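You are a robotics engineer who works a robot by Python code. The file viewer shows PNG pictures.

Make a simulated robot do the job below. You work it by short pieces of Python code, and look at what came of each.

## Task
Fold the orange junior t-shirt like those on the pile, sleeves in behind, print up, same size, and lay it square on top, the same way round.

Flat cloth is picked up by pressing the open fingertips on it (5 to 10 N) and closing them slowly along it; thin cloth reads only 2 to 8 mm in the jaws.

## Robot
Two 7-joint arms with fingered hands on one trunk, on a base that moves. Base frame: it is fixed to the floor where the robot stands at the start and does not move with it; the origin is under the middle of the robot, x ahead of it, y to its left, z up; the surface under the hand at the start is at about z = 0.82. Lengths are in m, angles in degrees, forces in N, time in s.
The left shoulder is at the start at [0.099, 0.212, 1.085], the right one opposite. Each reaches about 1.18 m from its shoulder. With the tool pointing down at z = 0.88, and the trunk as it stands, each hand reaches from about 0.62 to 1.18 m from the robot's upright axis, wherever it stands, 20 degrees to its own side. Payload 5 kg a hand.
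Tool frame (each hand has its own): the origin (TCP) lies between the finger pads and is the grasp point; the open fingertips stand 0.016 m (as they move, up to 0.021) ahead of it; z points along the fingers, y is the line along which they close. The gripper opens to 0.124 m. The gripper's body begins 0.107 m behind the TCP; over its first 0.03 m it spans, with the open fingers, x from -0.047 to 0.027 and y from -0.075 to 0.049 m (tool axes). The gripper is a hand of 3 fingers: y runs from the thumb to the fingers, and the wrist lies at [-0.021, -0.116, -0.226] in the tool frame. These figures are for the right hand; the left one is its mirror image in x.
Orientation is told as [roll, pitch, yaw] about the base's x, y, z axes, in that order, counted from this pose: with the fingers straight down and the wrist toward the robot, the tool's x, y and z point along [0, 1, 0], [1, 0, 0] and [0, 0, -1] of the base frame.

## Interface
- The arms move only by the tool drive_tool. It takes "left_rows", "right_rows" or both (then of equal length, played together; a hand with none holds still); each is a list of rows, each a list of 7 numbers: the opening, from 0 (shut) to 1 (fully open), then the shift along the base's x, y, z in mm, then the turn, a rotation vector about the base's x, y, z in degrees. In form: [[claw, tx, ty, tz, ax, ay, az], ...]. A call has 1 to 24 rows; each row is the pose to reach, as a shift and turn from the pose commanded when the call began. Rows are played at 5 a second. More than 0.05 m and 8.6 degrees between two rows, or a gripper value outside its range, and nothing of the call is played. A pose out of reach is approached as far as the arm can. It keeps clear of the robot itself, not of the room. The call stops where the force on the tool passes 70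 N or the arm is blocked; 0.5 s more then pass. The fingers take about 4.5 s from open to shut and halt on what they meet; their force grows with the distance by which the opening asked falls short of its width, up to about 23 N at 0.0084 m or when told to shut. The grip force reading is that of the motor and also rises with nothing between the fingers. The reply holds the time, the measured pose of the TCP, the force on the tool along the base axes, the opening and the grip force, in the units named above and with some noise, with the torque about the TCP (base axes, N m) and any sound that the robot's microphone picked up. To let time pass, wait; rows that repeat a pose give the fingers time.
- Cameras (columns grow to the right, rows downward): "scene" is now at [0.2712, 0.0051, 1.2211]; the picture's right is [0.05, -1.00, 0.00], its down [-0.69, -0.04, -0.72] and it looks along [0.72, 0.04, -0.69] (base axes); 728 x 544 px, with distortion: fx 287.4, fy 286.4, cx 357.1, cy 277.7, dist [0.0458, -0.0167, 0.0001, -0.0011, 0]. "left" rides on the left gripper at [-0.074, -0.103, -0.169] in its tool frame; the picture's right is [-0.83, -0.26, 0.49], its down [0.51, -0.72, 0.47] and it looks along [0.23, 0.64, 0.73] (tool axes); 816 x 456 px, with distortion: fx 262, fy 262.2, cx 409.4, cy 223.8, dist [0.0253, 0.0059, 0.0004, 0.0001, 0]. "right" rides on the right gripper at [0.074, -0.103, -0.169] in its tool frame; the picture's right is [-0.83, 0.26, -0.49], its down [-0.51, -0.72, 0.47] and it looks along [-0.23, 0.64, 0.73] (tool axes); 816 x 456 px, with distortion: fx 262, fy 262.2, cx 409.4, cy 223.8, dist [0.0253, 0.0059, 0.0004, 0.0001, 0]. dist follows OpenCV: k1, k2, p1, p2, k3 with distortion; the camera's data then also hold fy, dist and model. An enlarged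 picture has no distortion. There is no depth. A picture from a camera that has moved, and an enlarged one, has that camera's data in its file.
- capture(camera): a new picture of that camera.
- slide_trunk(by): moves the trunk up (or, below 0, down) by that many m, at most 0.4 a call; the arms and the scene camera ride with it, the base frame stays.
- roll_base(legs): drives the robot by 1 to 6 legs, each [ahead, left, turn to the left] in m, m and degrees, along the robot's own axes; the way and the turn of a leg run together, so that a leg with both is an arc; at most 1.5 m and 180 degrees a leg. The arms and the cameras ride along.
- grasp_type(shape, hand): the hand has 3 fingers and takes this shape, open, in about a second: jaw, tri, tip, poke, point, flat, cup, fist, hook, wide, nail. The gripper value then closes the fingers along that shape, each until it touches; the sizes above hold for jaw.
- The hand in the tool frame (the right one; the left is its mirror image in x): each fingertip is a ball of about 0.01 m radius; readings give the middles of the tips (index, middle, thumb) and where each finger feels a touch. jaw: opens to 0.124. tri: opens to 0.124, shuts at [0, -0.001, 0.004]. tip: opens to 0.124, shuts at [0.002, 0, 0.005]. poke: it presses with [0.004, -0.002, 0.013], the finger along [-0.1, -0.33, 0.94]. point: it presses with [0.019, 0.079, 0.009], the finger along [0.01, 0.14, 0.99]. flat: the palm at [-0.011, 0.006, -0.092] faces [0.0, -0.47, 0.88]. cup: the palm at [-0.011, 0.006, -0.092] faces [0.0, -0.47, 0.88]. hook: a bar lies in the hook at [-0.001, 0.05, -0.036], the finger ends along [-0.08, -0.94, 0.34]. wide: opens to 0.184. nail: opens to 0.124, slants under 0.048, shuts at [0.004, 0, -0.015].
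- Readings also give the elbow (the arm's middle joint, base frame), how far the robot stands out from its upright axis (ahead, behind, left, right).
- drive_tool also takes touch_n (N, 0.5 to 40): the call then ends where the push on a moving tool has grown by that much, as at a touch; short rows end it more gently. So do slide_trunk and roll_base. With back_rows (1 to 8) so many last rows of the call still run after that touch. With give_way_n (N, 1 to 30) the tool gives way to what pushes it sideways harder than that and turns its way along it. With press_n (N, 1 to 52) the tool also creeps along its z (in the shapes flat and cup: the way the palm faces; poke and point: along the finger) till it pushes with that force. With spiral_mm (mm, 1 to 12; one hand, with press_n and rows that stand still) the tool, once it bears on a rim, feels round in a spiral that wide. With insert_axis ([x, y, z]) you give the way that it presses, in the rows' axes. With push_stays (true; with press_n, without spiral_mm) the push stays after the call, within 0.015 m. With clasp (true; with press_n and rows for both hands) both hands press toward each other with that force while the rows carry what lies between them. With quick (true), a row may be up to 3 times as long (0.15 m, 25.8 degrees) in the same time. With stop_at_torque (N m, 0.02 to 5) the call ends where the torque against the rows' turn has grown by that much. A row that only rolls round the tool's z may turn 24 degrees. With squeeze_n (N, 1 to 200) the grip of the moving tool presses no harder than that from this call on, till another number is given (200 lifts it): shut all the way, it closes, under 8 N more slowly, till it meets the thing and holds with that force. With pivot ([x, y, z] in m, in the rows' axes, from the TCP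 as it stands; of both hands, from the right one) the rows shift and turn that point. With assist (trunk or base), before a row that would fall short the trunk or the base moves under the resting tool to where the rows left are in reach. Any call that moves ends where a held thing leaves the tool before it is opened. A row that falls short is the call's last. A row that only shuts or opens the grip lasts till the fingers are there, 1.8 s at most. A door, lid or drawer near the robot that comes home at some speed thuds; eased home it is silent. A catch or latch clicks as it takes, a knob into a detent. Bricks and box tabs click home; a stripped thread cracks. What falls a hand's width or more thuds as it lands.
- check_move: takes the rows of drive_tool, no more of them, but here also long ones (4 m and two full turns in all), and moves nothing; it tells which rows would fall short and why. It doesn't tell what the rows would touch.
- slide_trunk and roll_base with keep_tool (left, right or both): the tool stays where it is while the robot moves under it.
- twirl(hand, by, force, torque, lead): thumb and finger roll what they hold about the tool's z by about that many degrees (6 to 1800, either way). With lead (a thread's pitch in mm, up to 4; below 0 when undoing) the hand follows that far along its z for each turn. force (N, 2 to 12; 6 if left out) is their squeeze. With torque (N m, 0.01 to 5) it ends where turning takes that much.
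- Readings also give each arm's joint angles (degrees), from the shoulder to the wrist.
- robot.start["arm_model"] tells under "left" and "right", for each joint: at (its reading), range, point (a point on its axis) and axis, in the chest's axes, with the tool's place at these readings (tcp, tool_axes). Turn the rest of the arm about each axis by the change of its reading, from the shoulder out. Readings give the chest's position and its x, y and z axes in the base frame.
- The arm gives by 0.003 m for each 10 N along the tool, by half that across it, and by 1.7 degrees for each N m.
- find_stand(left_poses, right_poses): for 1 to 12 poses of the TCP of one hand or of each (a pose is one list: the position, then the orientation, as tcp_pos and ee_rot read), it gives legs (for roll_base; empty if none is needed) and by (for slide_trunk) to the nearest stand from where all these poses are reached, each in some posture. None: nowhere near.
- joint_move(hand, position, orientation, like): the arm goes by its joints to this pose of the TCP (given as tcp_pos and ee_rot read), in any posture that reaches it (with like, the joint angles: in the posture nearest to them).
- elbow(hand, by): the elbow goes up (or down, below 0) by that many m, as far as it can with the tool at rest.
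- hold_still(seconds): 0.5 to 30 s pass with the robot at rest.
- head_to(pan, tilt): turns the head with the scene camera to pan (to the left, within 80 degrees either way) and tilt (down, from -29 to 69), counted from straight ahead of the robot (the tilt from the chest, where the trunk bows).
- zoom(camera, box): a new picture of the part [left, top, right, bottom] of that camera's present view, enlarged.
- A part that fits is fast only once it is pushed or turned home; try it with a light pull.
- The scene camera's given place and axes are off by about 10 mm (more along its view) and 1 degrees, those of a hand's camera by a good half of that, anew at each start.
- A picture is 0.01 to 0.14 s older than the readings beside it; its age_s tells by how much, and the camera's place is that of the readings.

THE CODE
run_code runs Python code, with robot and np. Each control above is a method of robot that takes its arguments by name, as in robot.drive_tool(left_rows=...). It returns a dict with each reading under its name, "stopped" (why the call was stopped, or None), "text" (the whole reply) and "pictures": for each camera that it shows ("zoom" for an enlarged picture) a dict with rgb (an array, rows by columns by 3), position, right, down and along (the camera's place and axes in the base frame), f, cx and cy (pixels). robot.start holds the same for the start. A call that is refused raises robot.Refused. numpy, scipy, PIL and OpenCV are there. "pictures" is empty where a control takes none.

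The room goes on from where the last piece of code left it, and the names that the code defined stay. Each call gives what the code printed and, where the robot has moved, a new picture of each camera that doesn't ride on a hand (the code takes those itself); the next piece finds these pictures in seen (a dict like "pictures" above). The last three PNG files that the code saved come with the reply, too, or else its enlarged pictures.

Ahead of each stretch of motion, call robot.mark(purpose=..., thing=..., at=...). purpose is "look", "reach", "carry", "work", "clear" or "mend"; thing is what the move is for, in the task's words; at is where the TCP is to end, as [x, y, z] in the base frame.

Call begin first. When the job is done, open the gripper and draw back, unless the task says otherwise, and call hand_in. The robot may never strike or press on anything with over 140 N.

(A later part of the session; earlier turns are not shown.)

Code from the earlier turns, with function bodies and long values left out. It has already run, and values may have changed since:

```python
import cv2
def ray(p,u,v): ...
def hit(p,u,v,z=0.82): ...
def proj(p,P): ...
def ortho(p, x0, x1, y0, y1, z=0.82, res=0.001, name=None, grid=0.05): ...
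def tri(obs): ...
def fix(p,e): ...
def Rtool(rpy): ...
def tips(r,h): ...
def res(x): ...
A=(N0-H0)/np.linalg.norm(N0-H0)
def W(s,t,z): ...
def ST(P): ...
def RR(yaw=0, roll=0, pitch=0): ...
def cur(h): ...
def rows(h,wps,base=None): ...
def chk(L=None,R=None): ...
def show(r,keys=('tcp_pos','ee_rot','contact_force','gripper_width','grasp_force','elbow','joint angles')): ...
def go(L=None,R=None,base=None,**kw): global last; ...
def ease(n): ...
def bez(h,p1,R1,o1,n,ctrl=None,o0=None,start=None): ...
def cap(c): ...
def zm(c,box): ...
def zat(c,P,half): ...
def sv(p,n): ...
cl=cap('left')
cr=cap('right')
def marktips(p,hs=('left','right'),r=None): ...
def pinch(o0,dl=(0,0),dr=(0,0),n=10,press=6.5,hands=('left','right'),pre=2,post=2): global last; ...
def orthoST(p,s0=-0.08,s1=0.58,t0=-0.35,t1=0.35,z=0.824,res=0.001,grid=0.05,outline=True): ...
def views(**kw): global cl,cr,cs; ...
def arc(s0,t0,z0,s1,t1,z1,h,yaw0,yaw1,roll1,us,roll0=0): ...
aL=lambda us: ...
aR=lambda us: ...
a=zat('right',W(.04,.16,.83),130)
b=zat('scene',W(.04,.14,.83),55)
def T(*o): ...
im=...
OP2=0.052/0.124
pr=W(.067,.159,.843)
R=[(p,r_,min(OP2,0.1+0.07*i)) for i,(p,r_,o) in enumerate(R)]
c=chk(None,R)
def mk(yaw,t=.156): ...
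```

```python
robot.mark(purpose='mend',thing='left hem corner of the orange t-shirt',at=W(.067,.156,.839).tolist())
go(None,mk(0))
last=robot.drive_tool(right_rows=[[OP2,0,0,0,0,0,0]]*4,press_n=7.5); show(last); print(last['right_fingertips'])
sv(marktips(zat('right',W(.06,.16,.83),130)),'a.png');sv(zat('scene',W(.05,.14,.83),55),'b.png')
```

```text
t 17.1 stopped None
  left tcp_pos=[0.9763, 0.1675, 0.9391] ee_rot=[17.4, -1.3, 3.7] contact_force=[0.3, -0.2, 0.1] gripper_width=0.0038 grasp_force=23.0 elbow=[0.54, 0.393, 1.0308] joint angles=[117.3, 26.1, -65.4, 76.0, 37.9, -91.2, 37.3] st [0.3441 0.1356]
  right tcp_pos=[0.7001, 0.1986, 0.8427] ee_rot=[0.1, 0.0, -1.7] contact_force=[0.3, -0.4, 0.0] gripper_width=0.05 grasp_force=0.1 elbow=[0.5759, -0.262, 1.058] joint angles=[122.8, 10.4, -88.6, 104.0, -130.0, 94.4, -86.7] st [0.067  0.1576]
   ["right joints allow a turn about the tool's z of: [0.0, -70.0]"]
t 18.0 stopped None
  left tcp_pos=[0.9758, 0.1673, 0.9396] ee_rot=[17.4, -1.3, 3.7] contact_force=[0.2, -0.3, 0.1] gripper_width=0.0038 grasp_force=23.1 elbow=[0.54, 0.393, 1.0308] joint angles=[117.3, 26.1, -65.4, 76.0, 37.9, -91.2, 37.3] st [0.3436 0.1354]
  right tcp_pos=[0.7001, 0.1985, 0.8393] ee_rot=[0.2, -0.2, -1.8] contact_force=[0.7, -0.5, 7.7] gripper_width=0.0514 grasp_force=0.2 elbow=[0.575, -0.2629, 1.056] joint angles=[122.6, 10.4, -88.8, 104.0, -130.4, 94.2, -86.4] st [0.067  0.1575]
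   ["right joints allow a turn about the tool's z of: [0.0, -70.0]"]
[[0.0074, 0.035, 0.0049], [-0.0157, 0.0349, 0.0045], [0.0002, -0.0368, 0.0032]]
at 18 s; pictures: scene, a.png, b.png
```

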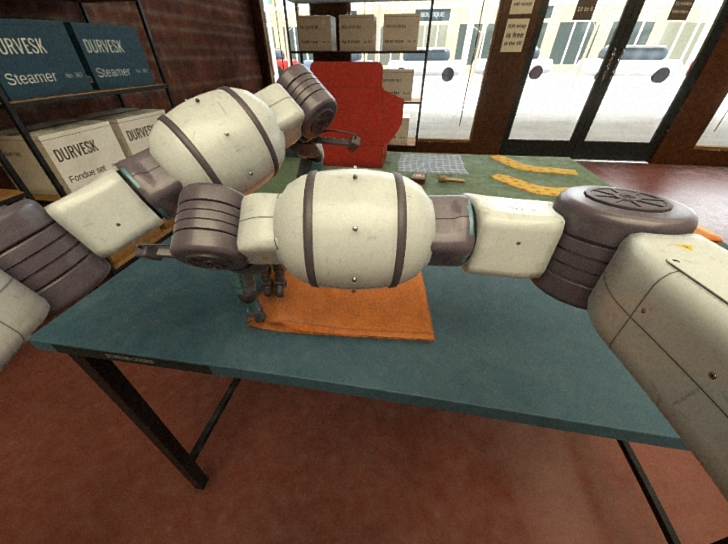

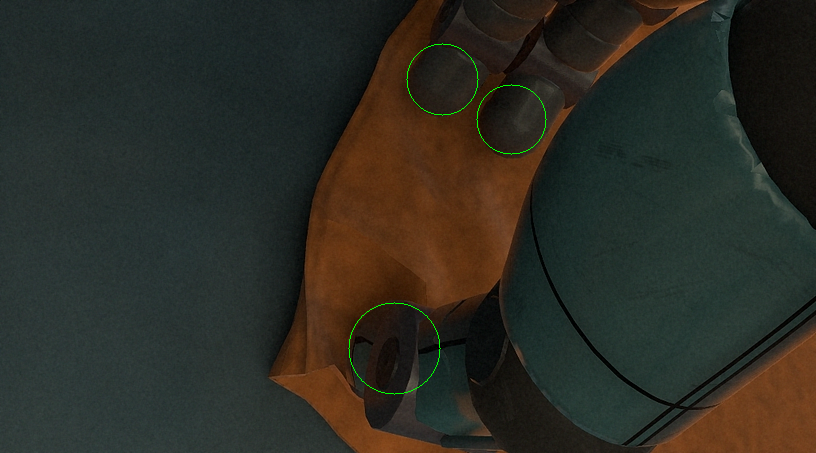

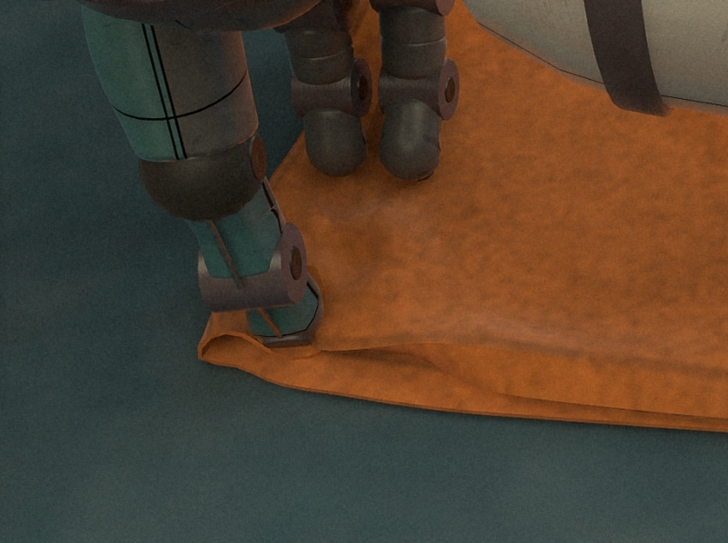

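```python
pinch(OP2,dr=A*0.003,n=13,press=8,hands=('right',),pre=0,post=2)
print(last['right_ft_torque'])
sv(marktips(zat('right',W(.06,.16,.83),130)),'a.png');sv(zat('scene',W(.05,.14,.83),55),'b.png')
```

```text
t 22.3 stopped None
  left tcp_pos=[0.9756, 0.1673, 0.9399] ee_rot=[17.4, -1.3, 3.7] contact_force=[-0.1, -0.1, 0.2] gripper_width=0.0038 grasp_force=23.3 elbow=[0.54, 0.393, 1.0308] joint angles=[117.3, 26.1, -65.4, 76.0, 37.9, -91.2, 37.3] st [0.3434 0.1354]
  right tcp_pos=[0.7029, 0.1981, 0.8383] ee_rot=[-0.1, -0.3, -1.9] contact_force=[-0.4, 0.0, 8.2] gripper_width=0.0103 grasp_force=23.1 elbow=[0.5761, -0.2618, 1.0561] joint angles=[122.7, 10.3, -89.0, 103.6, -130.5, 94.1, -86.6] st [0.0698 0.1572]
   ["right joints allow a turn about the tool's z of: [0.0, -70.0]"]
[[-0.0086, 0.0128, 0.0052], [0.0147, 0.0035, 0.0013], [-0.0008, -0.0043, 0.0009]] [[0.0081, 0.0141, 0.0041], [-0.0162, 0.0108, 0.0027], [0.0016, -0.0071, 0.0008]]
[0.08, -0.09, 0.03]
at 22 s; pictures: scene, a.png, b.png
```

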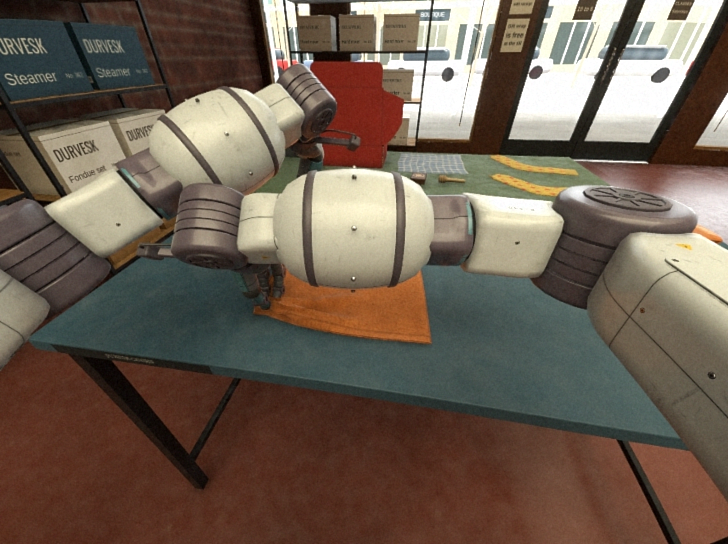

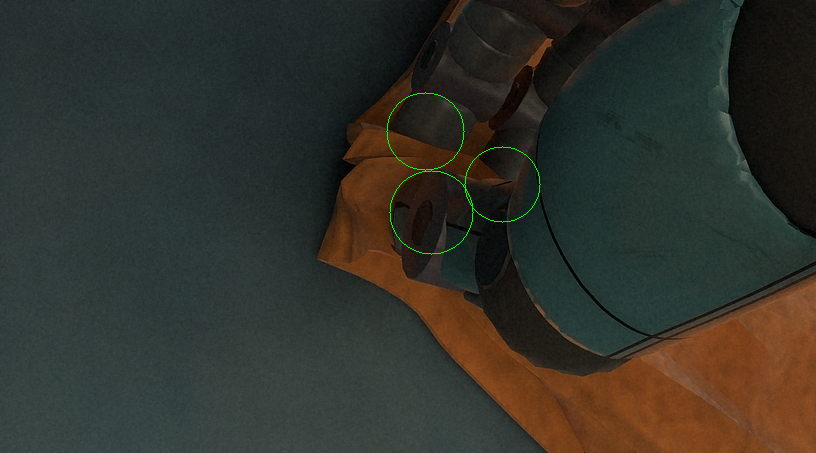

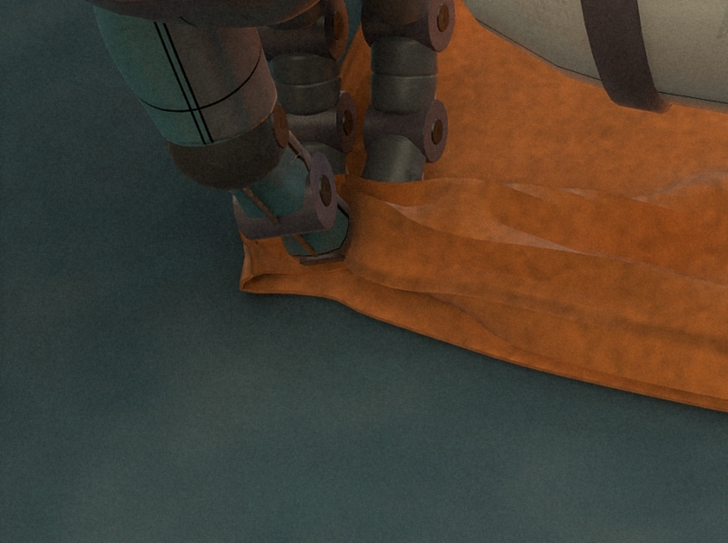

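```python
sv(cv2.resize(views(),None,fx=.85,fy=.85,interpolation=cv2.INTER_AREA),'o.png'); sv(np.vstack([cl['rgb'],cr['rgb']]),'lr.png')
```

```text
at 22 s; pictures: o.png, lr.png
```

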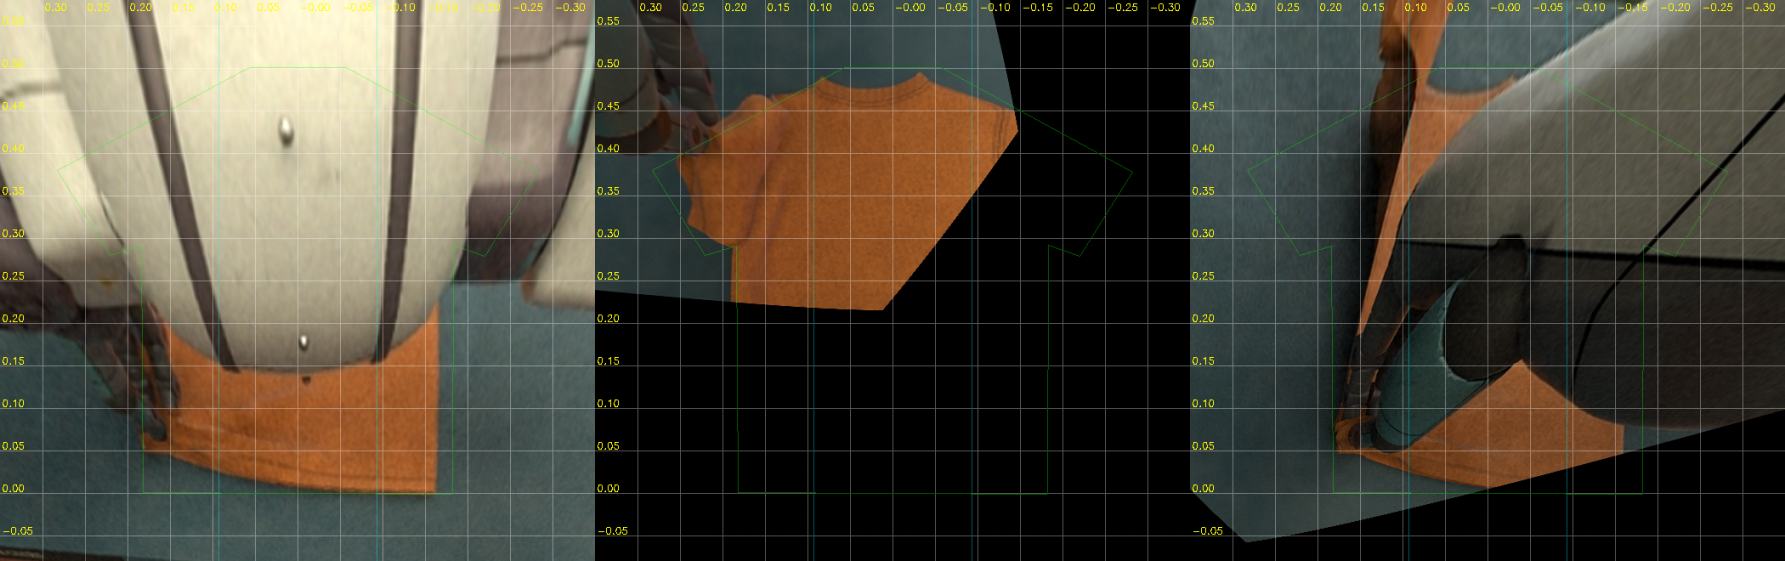

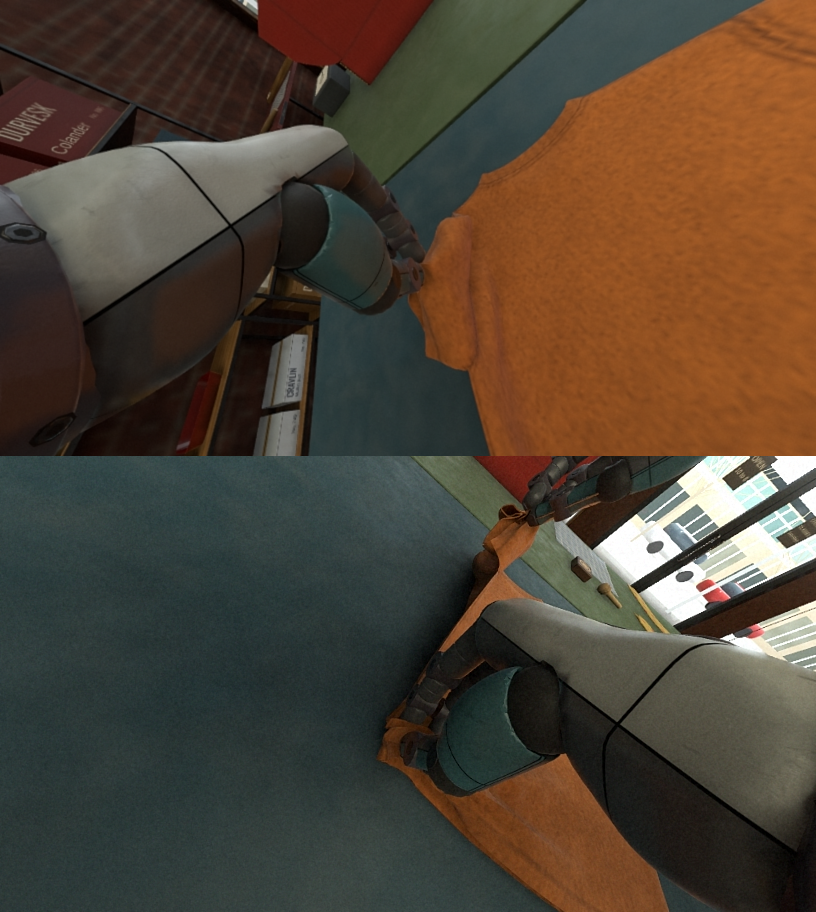

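```python
aR=lambda us:arc(.0698,.1572,.8383,.066,.060,.862,.040,0,0,55,us)
aL=lambda us:arc(.3425,.241,.8336,.341,-.006,.862,.098,31,-20,38,us)
us=np.linspace(0,1,21)[1:]
ul=0.46+0.54*us**1.9
L=aL(ul);R=aR(us)
print([round(float(np.linalg.norm(a[0]-b[0])),3) for a,b in zip(L,R)]); print(ST(L[0][0]),L[0][0][2],L[0][1].as_euler('xyz',degrees=True))
c=chk(L,R)
if 'every row is in reach' in c['text']:
    robot.mark(purpose='work',thing='fold the left side and sleeve in',at=L[-1][0].tolist())
    go(L,R)
    sv(cv2.resize(views(),None,fx=.85,fy=.85,interpolation=cv2.INTER_AREA),'o.png'); sv(np.vstack([cl['rgb'],cr['rgb']]),'lr.png'); sv(zat('scene',W(.1,.07,.85),110),'s.png')
```

```text
[0.29, 0.288, 0.287, 0.285, 0.284, 0.283, 0.282, 0.281, 0.281, 0.281, 0.281, 0.281, 0.281, 0.281, 0.281, 0.282, 0.282, 0.282, 0.283, 0.283]
[0.34183974 0.13227725] 0.9433968517170147 [17.41016925 -2.23974024  5.22674808]
every row is in reach
left fingertips at the last pose, as now bent (base frame): [[0.979, 0.019, 0.85], [0.979, 0.036, 0.868], [0.965, 0.027, 0.861]]
right fingertips at the last pose, as now bent (base frame): [[0.71, 0.108, 0.862], [0.707, 0.093, 0.843], [0.689, 0.102, 0.858]]
t 26.8 stopped None
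  left tcp_pos=[0.9695, 0.0258, 0.8607] ee_rot=[36.4, 12.2, -17.9] contact_force=[0.1, -0.2, 1.0] gripper_width=0.0036 grasp_force=22.8 elbow=[0.572, 0.267, 1.027] joint angles=[118.3, 10.8, -76.9, 65.5, 37.6, -89.9, 16.6] st [ 0.3419 -0.0062]
  right tcp_pos=[0.6961, 0.1008, 0.8575] ee_rot=[55.1, 0.1, -1.5] contact_force=[0.4, 0.1, 0.6] gripper_width=0.0055 grasp_force=23.2 elbow=[0.4321, -0.508, 0.906] joint angles=[96.2, 42.2, -71.1, 122.9, -146.4, 46.7, -71.2] st [0.0662 0.0598]
   ["left joints allow a turn about the tool's z of: [70.0, -40.0]", "right joints allow a turn about the tool's z of: [50.0, -140.0]"]
at 27 s; pictures: scene, o.png, lr.png, s.png
```

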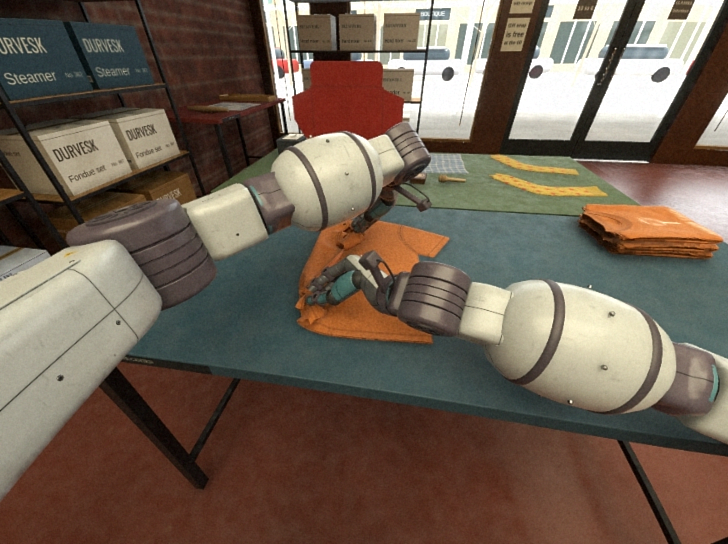

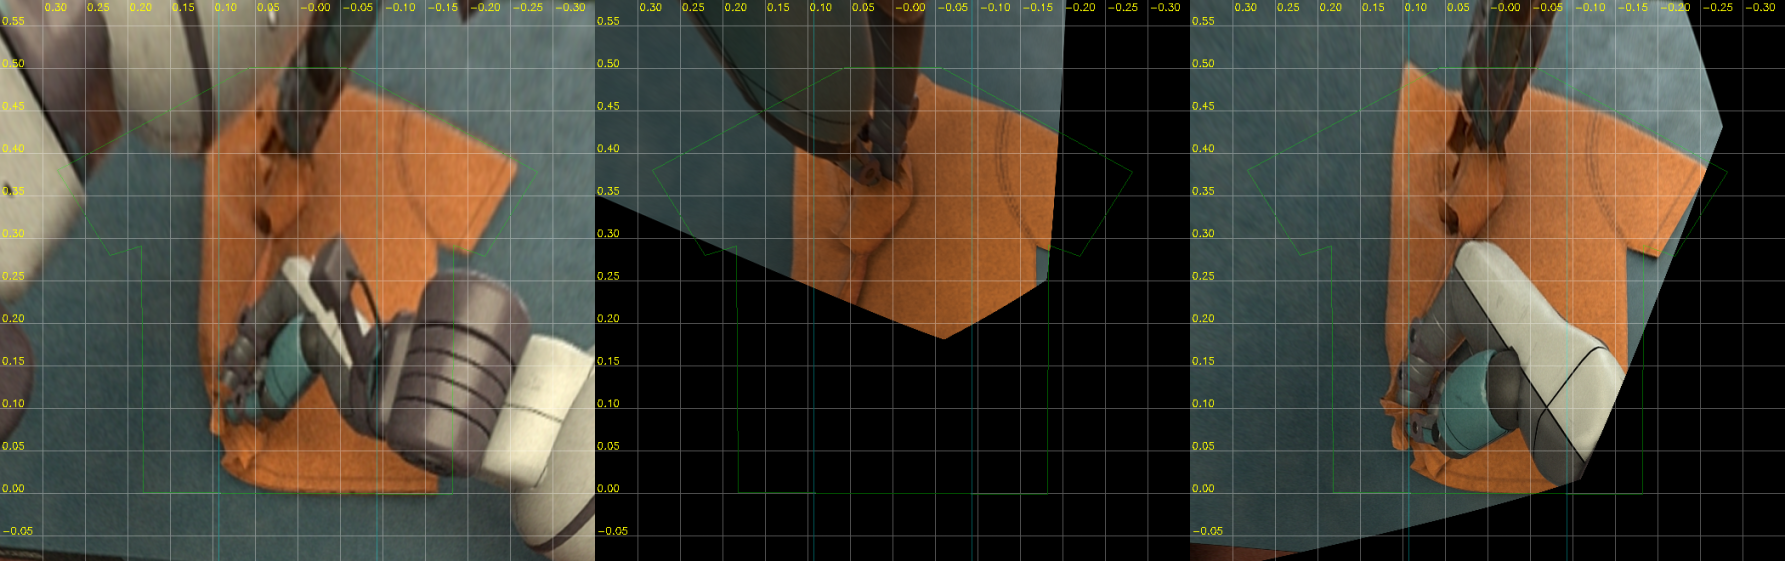

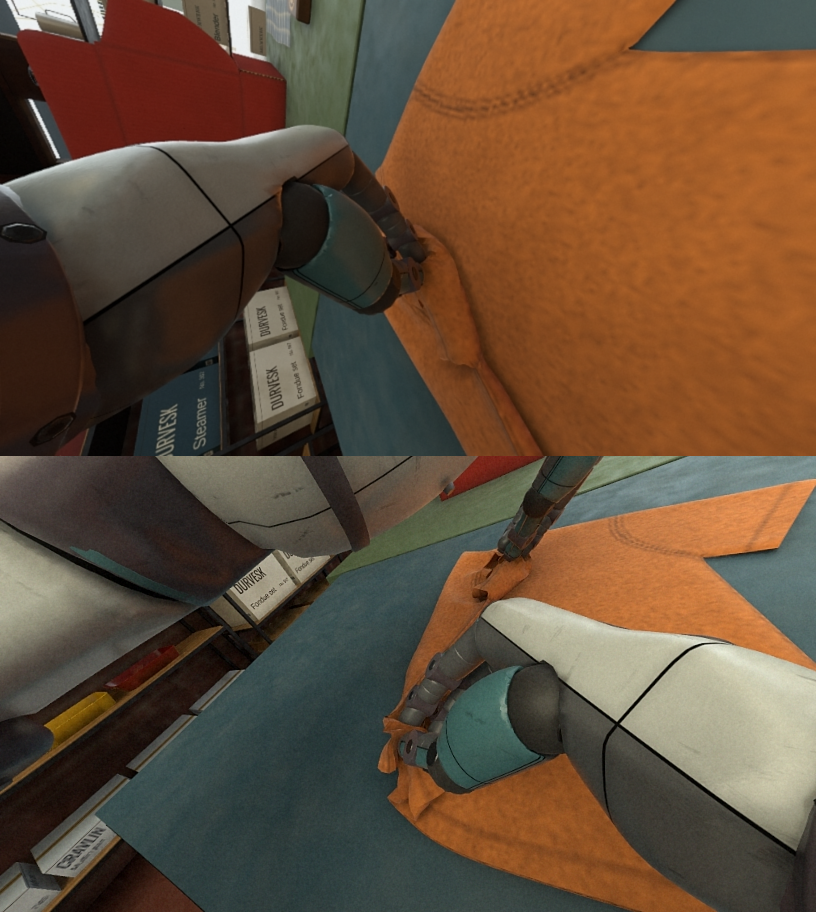

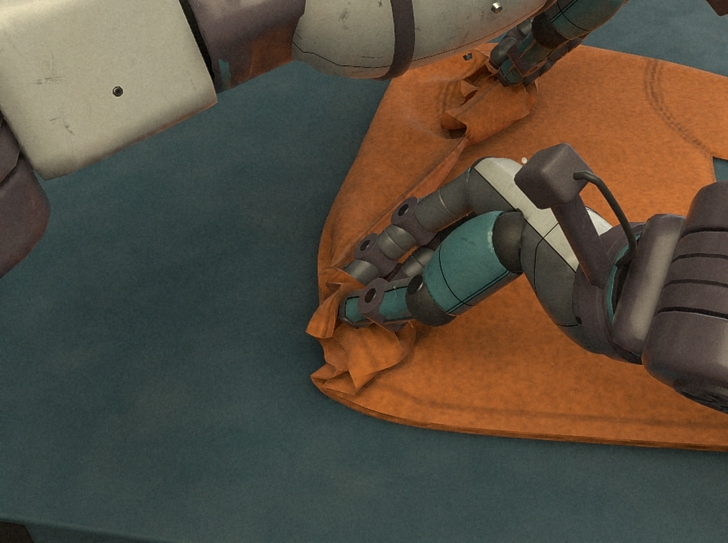

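```python
sv(zat('right',W(.06,.08,.84),120),'a.png');sv(zat('right',W(.34,.02,.84),70),'b.png');sv(zat('scene',W(.34,.03,.84),45),'c.png')
```

```text
at 27 s; pictures: a.png, b.png, c.png
```

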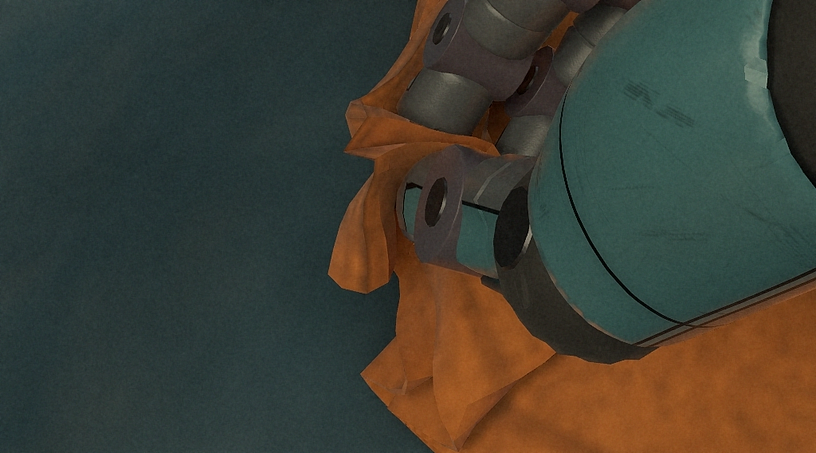

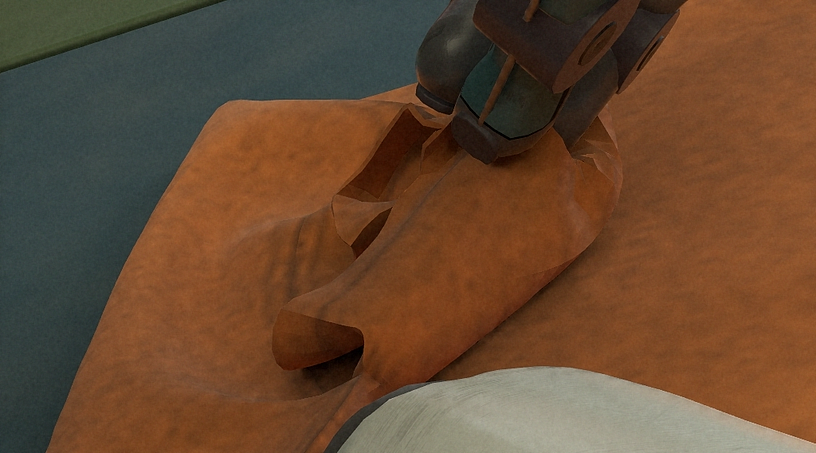

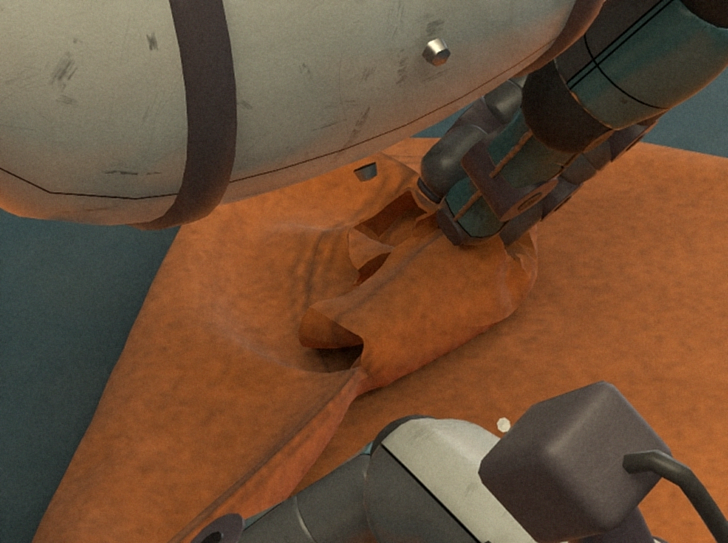

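```python
pL,rL=cur('left');pR,rR=cur('right')
pL1=W(.346,-.024,.858); pR1=W(.060,.058,.857)
L=bez('left',pL1,RR(-22,38),0,6,o0=0); R=bez('right',pR1,rR,0.30,6,o0=0.04)
L+=[(pL1,RR(-22,38),o) for o in(.08,.15,.22,.29)]; R+=[(pR1,rR,o) for o in(.34,.37,.37,.37)]
L+=bez('left',W(.345,-.10,.93),RR(-25,10),.37,9,ctrl=W(.346,-.05,.90),o0=.29,start=(pL1,RR(-22,38)))
R+=bez('right',W(.06,-.04,.925),RR(0,15),.37,9,ctrl=W(.06,.01,.89),o0=.37,start=(pR1,rR))
c=chk(L,R)
if 'every row is in reach' in c['text']:
    robot.mark(purpose='clear',thing='left side of the orange t-shirt',at=L[-1][0].tolist())
    go(L,R)
    sv(cv2.resize(views(),None,fx=.85,fy=.85,interpolation=cv2.INTER_AREA),'o.png'); sv(np.vstack([cl['rgb'],cr['rgb']]),'lr.png'); sv(zat('scene',W(.15,.07,.85),110),'s.png')
```

```text
every row is in reach
left fingertips at the last pose, as now bent (base frame): [[0.977, -0.08, 0.923], [0.98, -0.056, 0.932], [0.965, -0.067, 0.93]]
right fingertips at the last pose, as now bent (base frame): [[0.701, 0.011, 0.922], [0.695, -0.014, 0.918], [0.68, 0.004, 0.923]]
t 33.3 stopped None
  left tcp_pos=[0.9687, -0.0679, 0.9306] ee_rot=[9.2, 4.2, -26.7] contact_force=[0.0, -0.3, 0.3] gripper_width=0.043 grasp_force=0.1 elbow=[0.574, 0.259, 1.029] joint angles=[117.6, 9.5, -62.1, 64.3, 50.6, -81.4, 17.2] st [ 0.3442 -0.0999]
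  right tcp_pos=[0.6857, 0.0009, 0.9254] ee_rot=[14.8, -0.1, -1.9] contact_force=[0.3, -0.3, 0.4] gripper_width=0.0447 grasp_force=0.0 elbow=[0.4811, -0.501, 1.0619] joint angles=[121.7, 41.3, -77.6, 124.8, -123.4, 83.1, -90.8] st [ 0.0591 -0.0404]
   ["left joints allow a turn about the tool's z of: [60.0, -40.0]", "right joints allow a turn about the tool's z of: [50.0, -60.0]"]
at 33 s; pictures: scene, o.png, lr.png, s.png
```

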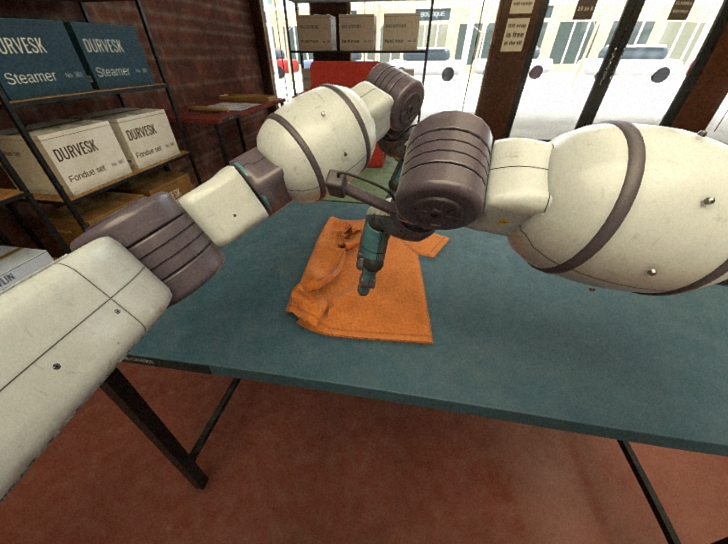

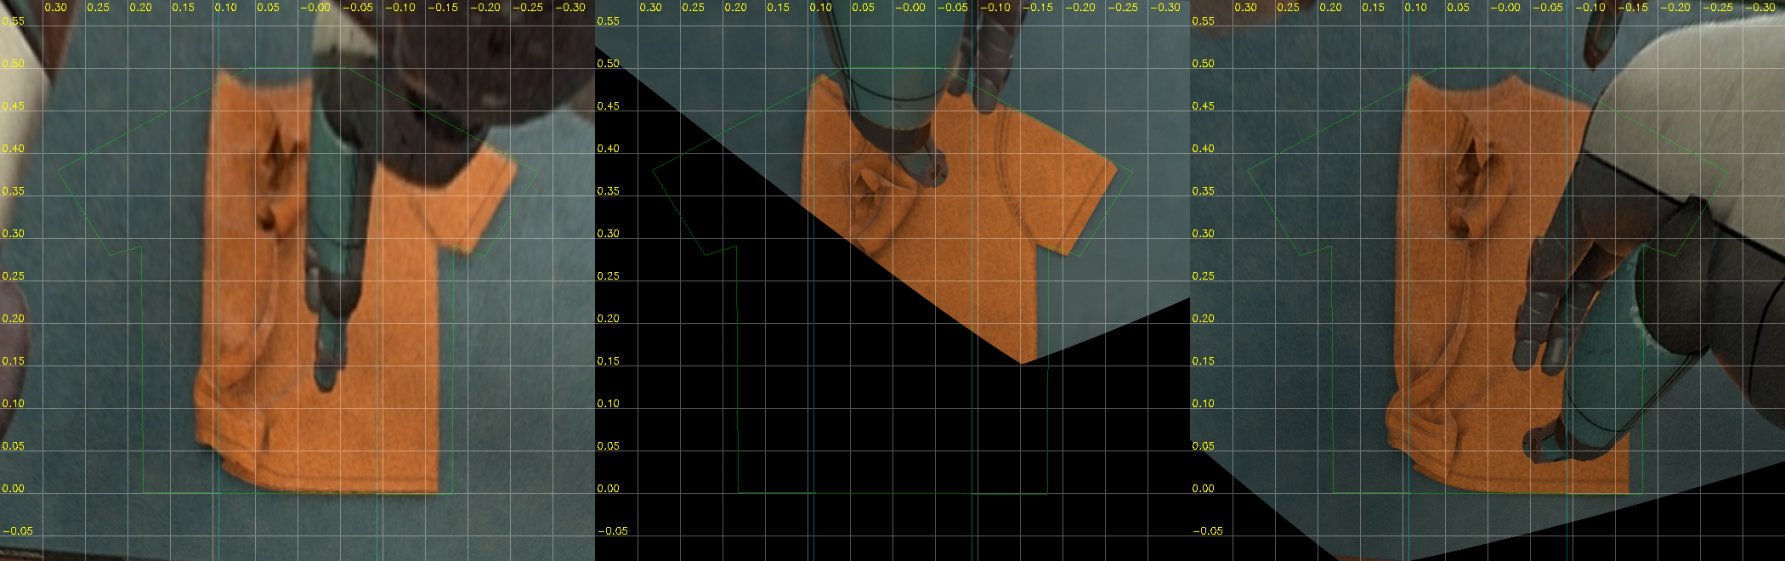

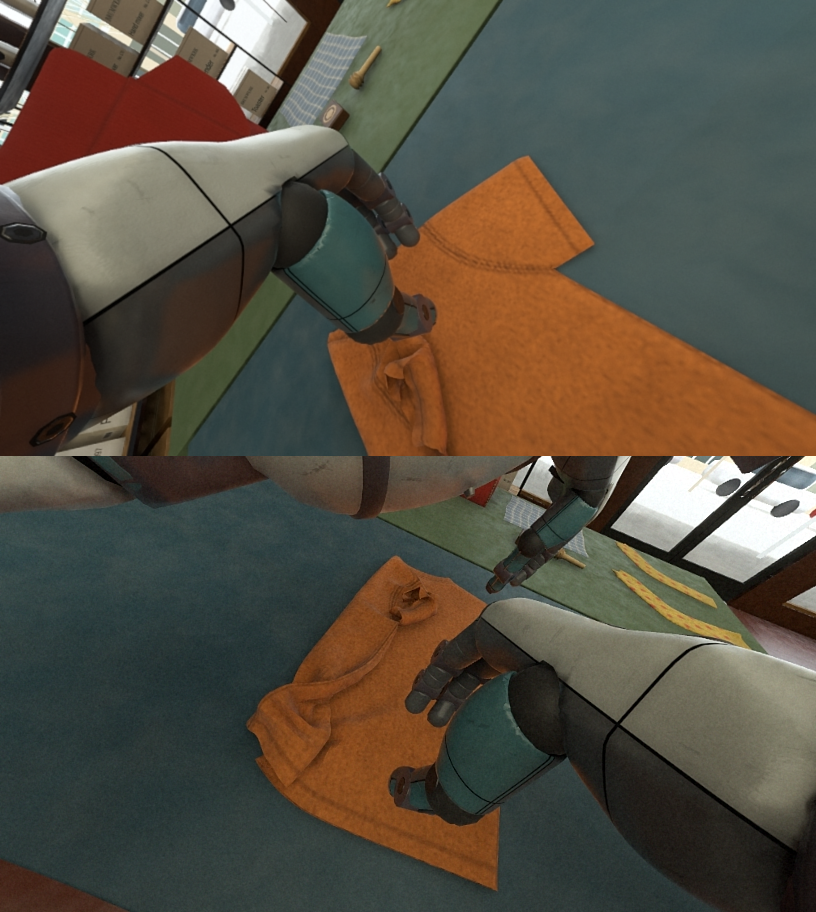

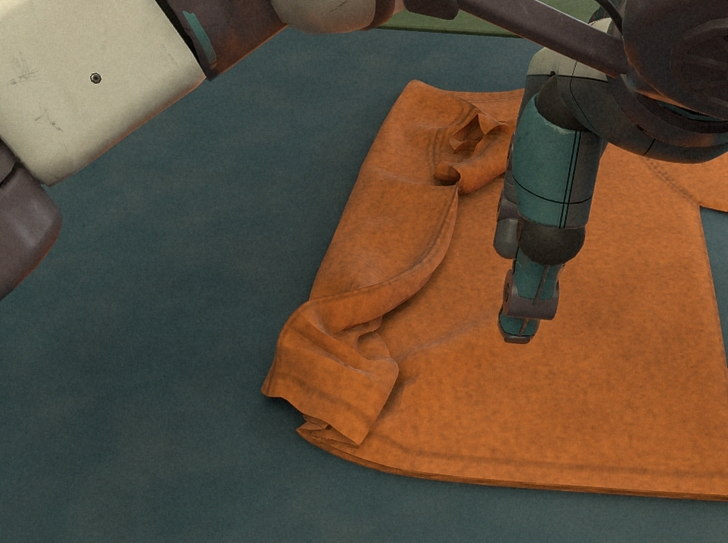

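```python
a1=zat('right',W(.35,.02,.84),60);b1=zat('scene',W(.35,.03,.84),40);c1=zat('left',W(.35,.02,.84),110)
a2=zat('right',W(.06,.08,.835),110);b2=zat('scene',W(.06,.08,.835),48)
def side(*ims):
    ims=[i['rgb'] if isinstance(i,dict) else i for i in ims]; h=max(i.shape[0] for i in ims)
    return np.hstack([np.pad(i,((0,h-i.shape[0]),(0,0),(0,0))) for i in ims])
def br(p,g=1.5): return np.clip((p['rgb'] if isinstance(p,dict) else p).astype(float)*g,0,255).astype(np.uint8)
sv(br(side(a1,b1),1.3),'a.png');sv(br(c1),'b.png');sv(br(side(a2,b2),1.3),'c.png')
```

```text
at 33 s; pictures: a.png, b.png, c.png
```

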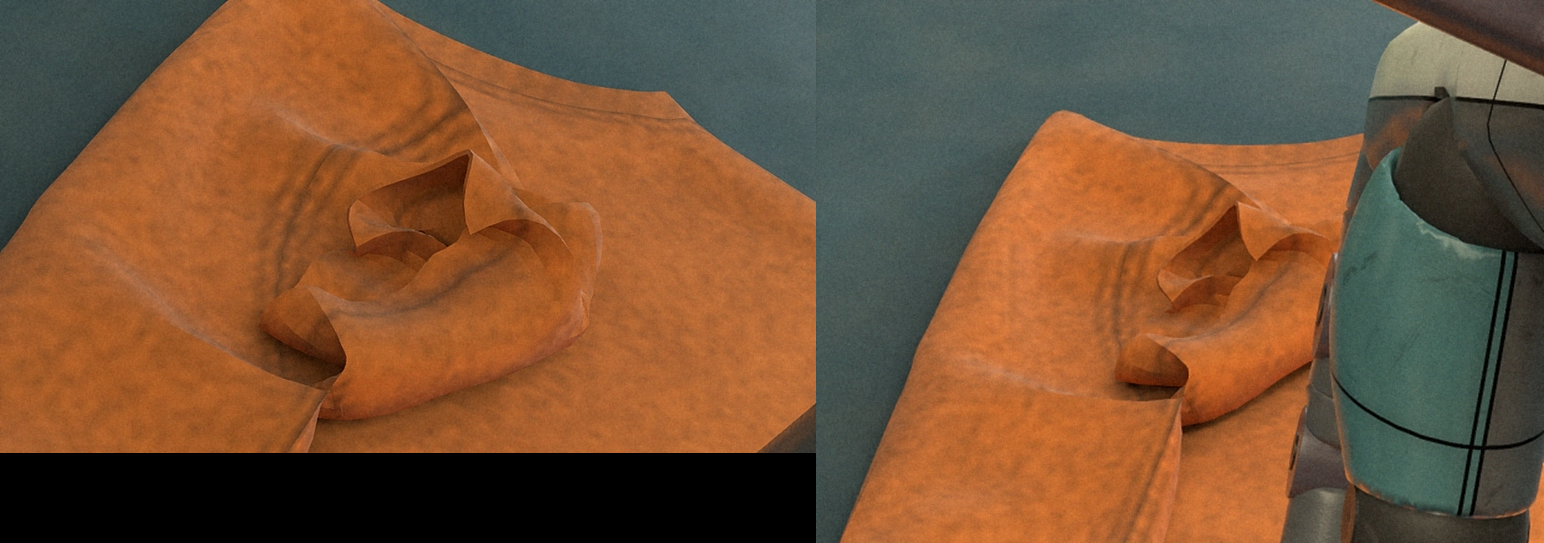

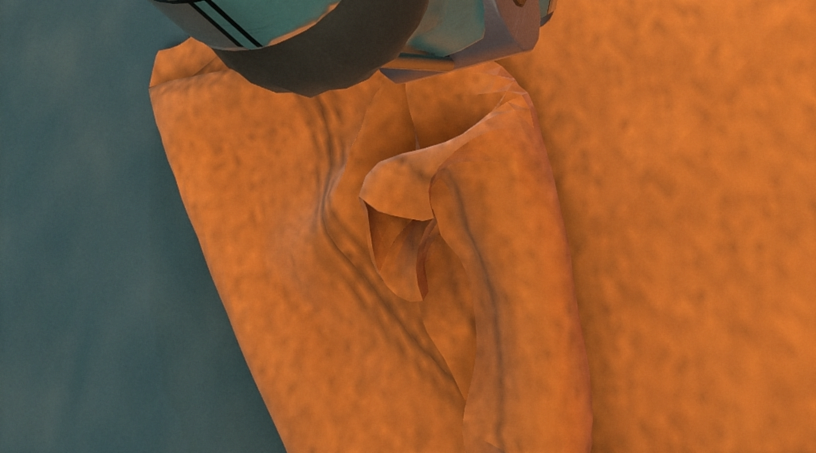

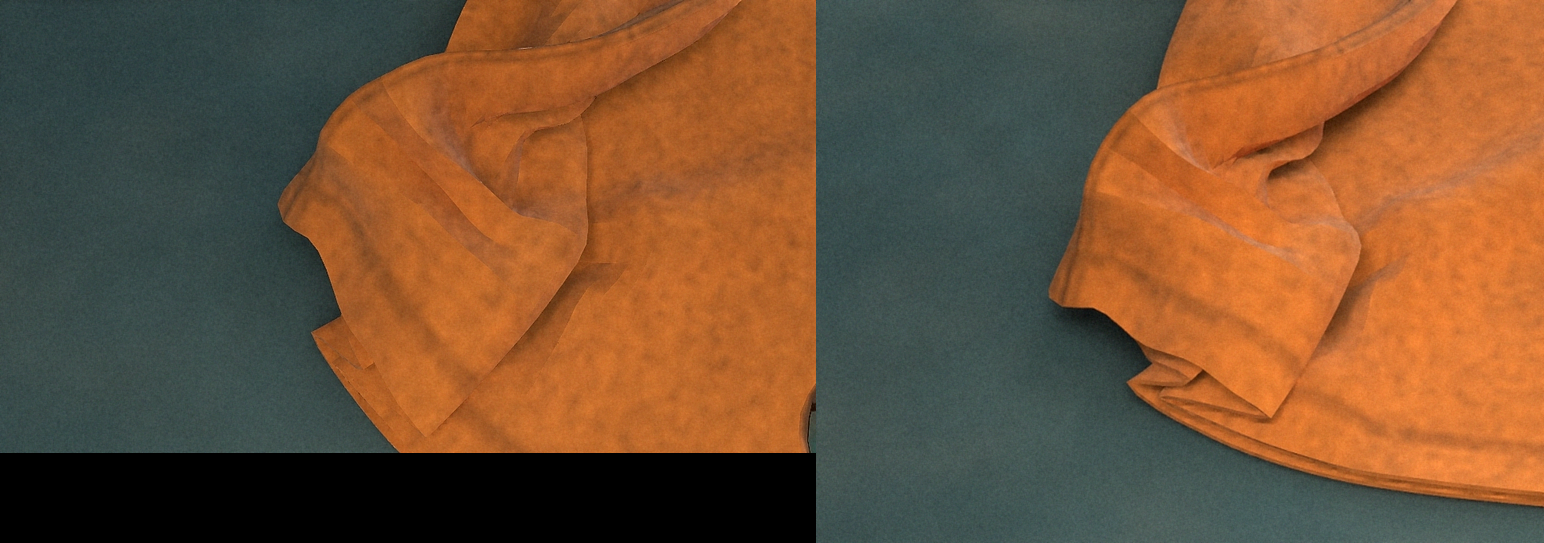

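```python
print('cuff peak',T((a1,470,150),(b1,1238-816,203),(c1,360,197)))
print('cuff v2',T((a1,466,230),(b1,1252-816,260),(c1,432,219)))
print('cuff v3',T((a1,357,255),(b1,1173-816,311),(c1,421,301)))
print('cuff lo top',T((a1,308,288),(b1,1143-816,334)))
print('cuff lo side',T((a1,262,325),(b1,1116-816,380)))
print('armpit',T((a1,325,391),(b1,1182-816,399)))
print('hem corner',T((a2,280,215),(b2,1050-816,298)))
print('hem v',T((a2,310,239),(b2,1100-816,309)))
print('hem inner loop',T((a2,426,436),(b2,1271-816,417)))
print('hem outer fold',T((a2,311,333),(b2,1126-816,382)))
print('edge top',T((a2,382,80),(b2,1131-816,108)))
print('edge mid',T((a2,325,140),(b2,1098-816,152)))
print('inner loop far',T((a2,587,245),(b2,1360-816,240)))
im=np.hstack([orthoST(p,s0=-0.03,s1=0.53,t0=-0.08,t1=0.16,res=0.0006,grid=0.02,z=0.83,outline=False) for p in (zat('right',W(.2,.05,.83),330),zat('scene',W(.2,.05,.83),100))]); sv(br(im,1.2),'o.png')
```

```text
cuff peak (array([0.357 , 0.0126, 0.8622]), [np.float64(0.0003), np.float64(0.0008), np.float64(0.0006)])
cuff v2 (array([0.3419, 0.0063, 0.8508]), [np.float64(0.0004), np.float64(0.0017), np.float64(0.0015)])
cuff v3 (array([0.3365, 0.0303, 0.8365]), [np.float64(0.0014), np.float64(0.001), np.float64(0.0006)])
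cuff lo top (array([0.2936, 0.0337, 0.8534]), [np.float64(0.0008), np.float64(0.0008)])
cuff lo side (array([0.2994, 0.0427, 0.8342]), [np.float64(0.0011), np.float64(0.0011)])
armpit (array([0.2723, 0.0206, 0.8455]), [np.float64(0.0005), np.float64(0.0005)])
hem corner (array([0.0535, 0.1131, 0.8302]), [np.float64(0.0019), np.float64(0.0019)])
hem v (array([0.0496, 0.1001, 0.8318]), [np.float64(0.0002), np.float64(0.0002)])
hem inner loop (array([0.0151, 0.0476, 0.8325]), [np.float64(0.0007), np.float64(0.0007)])
hem outer fold (array([0.0294, 0.0881, 0.8264]), [np.float64(0.0009), np.float64(0.0009)])
edge top (array([0.0779, 0.0923, 0.8764]), [np.float64(0.0011), np.float64(0.0011)])
edge mid (array([0.0574, 0.0944, 0.8782]), [np.float64(0.002), np.float64(0.002)])
inner loop far (array([0.0718, 0.0337, 0.8406]), [np.float64(0.0012), np.float64(0.0012)])
at 33 s; pictures: o.png
```

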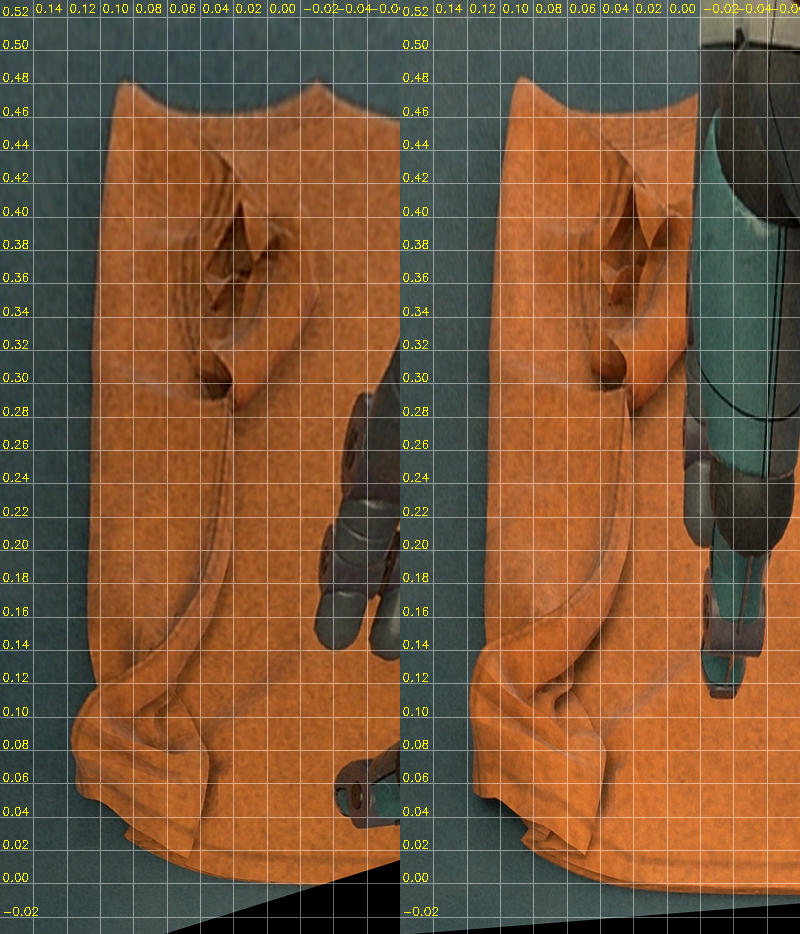

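```python
OP3=0.032/0.124
pl=W(.055,.135,.905); pr=W(.36,.008,.905)
L=bez('left',pl,RR(-65,-15),0.36,20,ctrl=W(.30,.22,.98))
Rr=bez('right',pr,RR(45),OP3,16,ctrl=W(.2,-.2,.97))
R=bez('right',W(.06,-.05,.926),RR(2,14),.36,4); Rr=bez('right',pr,RR(45),OP3,16,ctrl=W(.22,-.17,.97),start=R[-1][:2],o0=.36); R=R+Rr
c=chk(L,R)
if 'every row is in reach' in c['text']:
    robot.mark(purpose='mend',thing='curled cuff and hem corner of the left flap',at=pl.tolist())
    go(L,R)
    cl=cap('left');cr=cap('right');sv(np.vstack([cl['rgb'],cr['rgb']]),'lr.png')
    a2=zat('left',W(.07,.09,.84),110);b2=zat('scene',W(.07,.09,.84),48);a1=zat('right',W(.35,.01,.845),110);c1=zat('left',W(.35,.01,.845),60)
    sv(br(side(a2,b2),1.4),'a.png');sv(br(side(a1,c1),1.3),'b.png')
```

```text
right hand would fall short: row 18, 19, 20 (row 18: joint 7 at its end (1 is at the shoulder); short by 0.003 m and 0.0 degrees; the last pose is in reach with the trunk moved by -0.15 m; with assist the robot looks for a place from which the rows are in reach)
left fingertips at the last pose, as now bent (base frame): [[0.692, 0.143, 0.909], [0.714, 0.152, 0.906], [0.675, 0.205, 0.893]]
right fingertips at the last pose, as now bent (base frame): [[1.006, 0.068, 0.899], [1.023, 0.05, 0.899], [0.965, 0.017, 0.9]]
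at 33 s; pictures: scene
```

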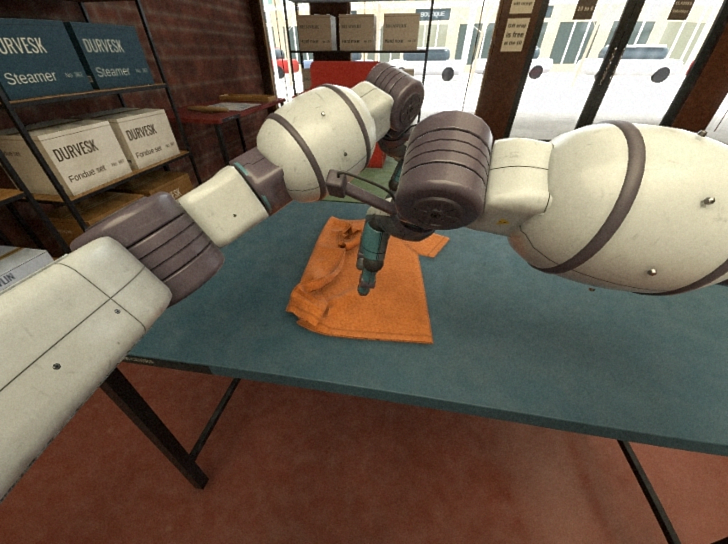

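```python
R=bez('right',W(.06,-.05,.926),RR(2,14),.36,4); R=R+bez('right',pr,RR(25),OP3,16,ctrl=W(.22,-.17,.97),start=R[-1][:2],o0=.36)
c=chk(L,R)
if 'every row is in reach' in c['text']:
    robot.mark(purpose='mend',thing='curled cuff and hem corner of the left flap',at=pl.tolist())
    go(L,R)
    cl=cap('left');cr=cap('right');sv(np.vstack([cl['rgb'],cr['rgb']]),'lr.png')
    a2=zat('left',W(.07,.09,.84),110);b2=zat('scene',W(.07,.09,.84),48);a1=zat('right',W(.35,.01,.845),110);c1=zat('left',W(.35,.01,.845),60)
    sv(br(side(a2,b2),1.4),'a.png');sv(br(side(a1,c1),1.3),'b.png')
```

```text
every row is in reach
left fingertips at the last pose, as now bent (base frame): [[0.692, 0.143, 0.909], [0.714, 0.152, 0.906], [0.675, 0.205, 0.893]]
right fingertips at the last pose, as now bent (base frame): [[1.015, 0.061, 0.899], [1.024, 0.038, 0.899], [0.958, 0.027, 0.9]]
t 37.7 stopped None
  left tcp_pos=[0.6879, 0.1767, 0.9047] ee_rot=[-6.4, -13.6, -66.2] contact_force=[0.4, -0.1, -0.6] gripper_width=0.0428 grasp_force=0.0 elbow=[0.34, 0.591, 0.915] joint angles=[85.3, 54.8, -35.4, 111.2, 99.5, -70.2, -21.5] st [0.0555 0.1354]
  right tcp_pos=[0.9885, 0.0398, 0.9046] ee_rot=[0.0, 0.1, 23.2] contact_force=[0.4, -0.3, 0.1] gripper_width=0.0332 grasp_force=0.0 elbow=[0.5659, -0.3222, 1.0788] joint angles=[124.8, 17.6, -81.1, 65.1, -110.6, 63.5, -153.3] st [0.3605 0.0084]
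   ["left joints allow a turn about the tool's z of: [160.0, -180.0]", "right joints allow a turn about the tool's z of: [100.0, -10.0]"]
at 38 s; pictures: scene, lr.png, a.png, b.png
```

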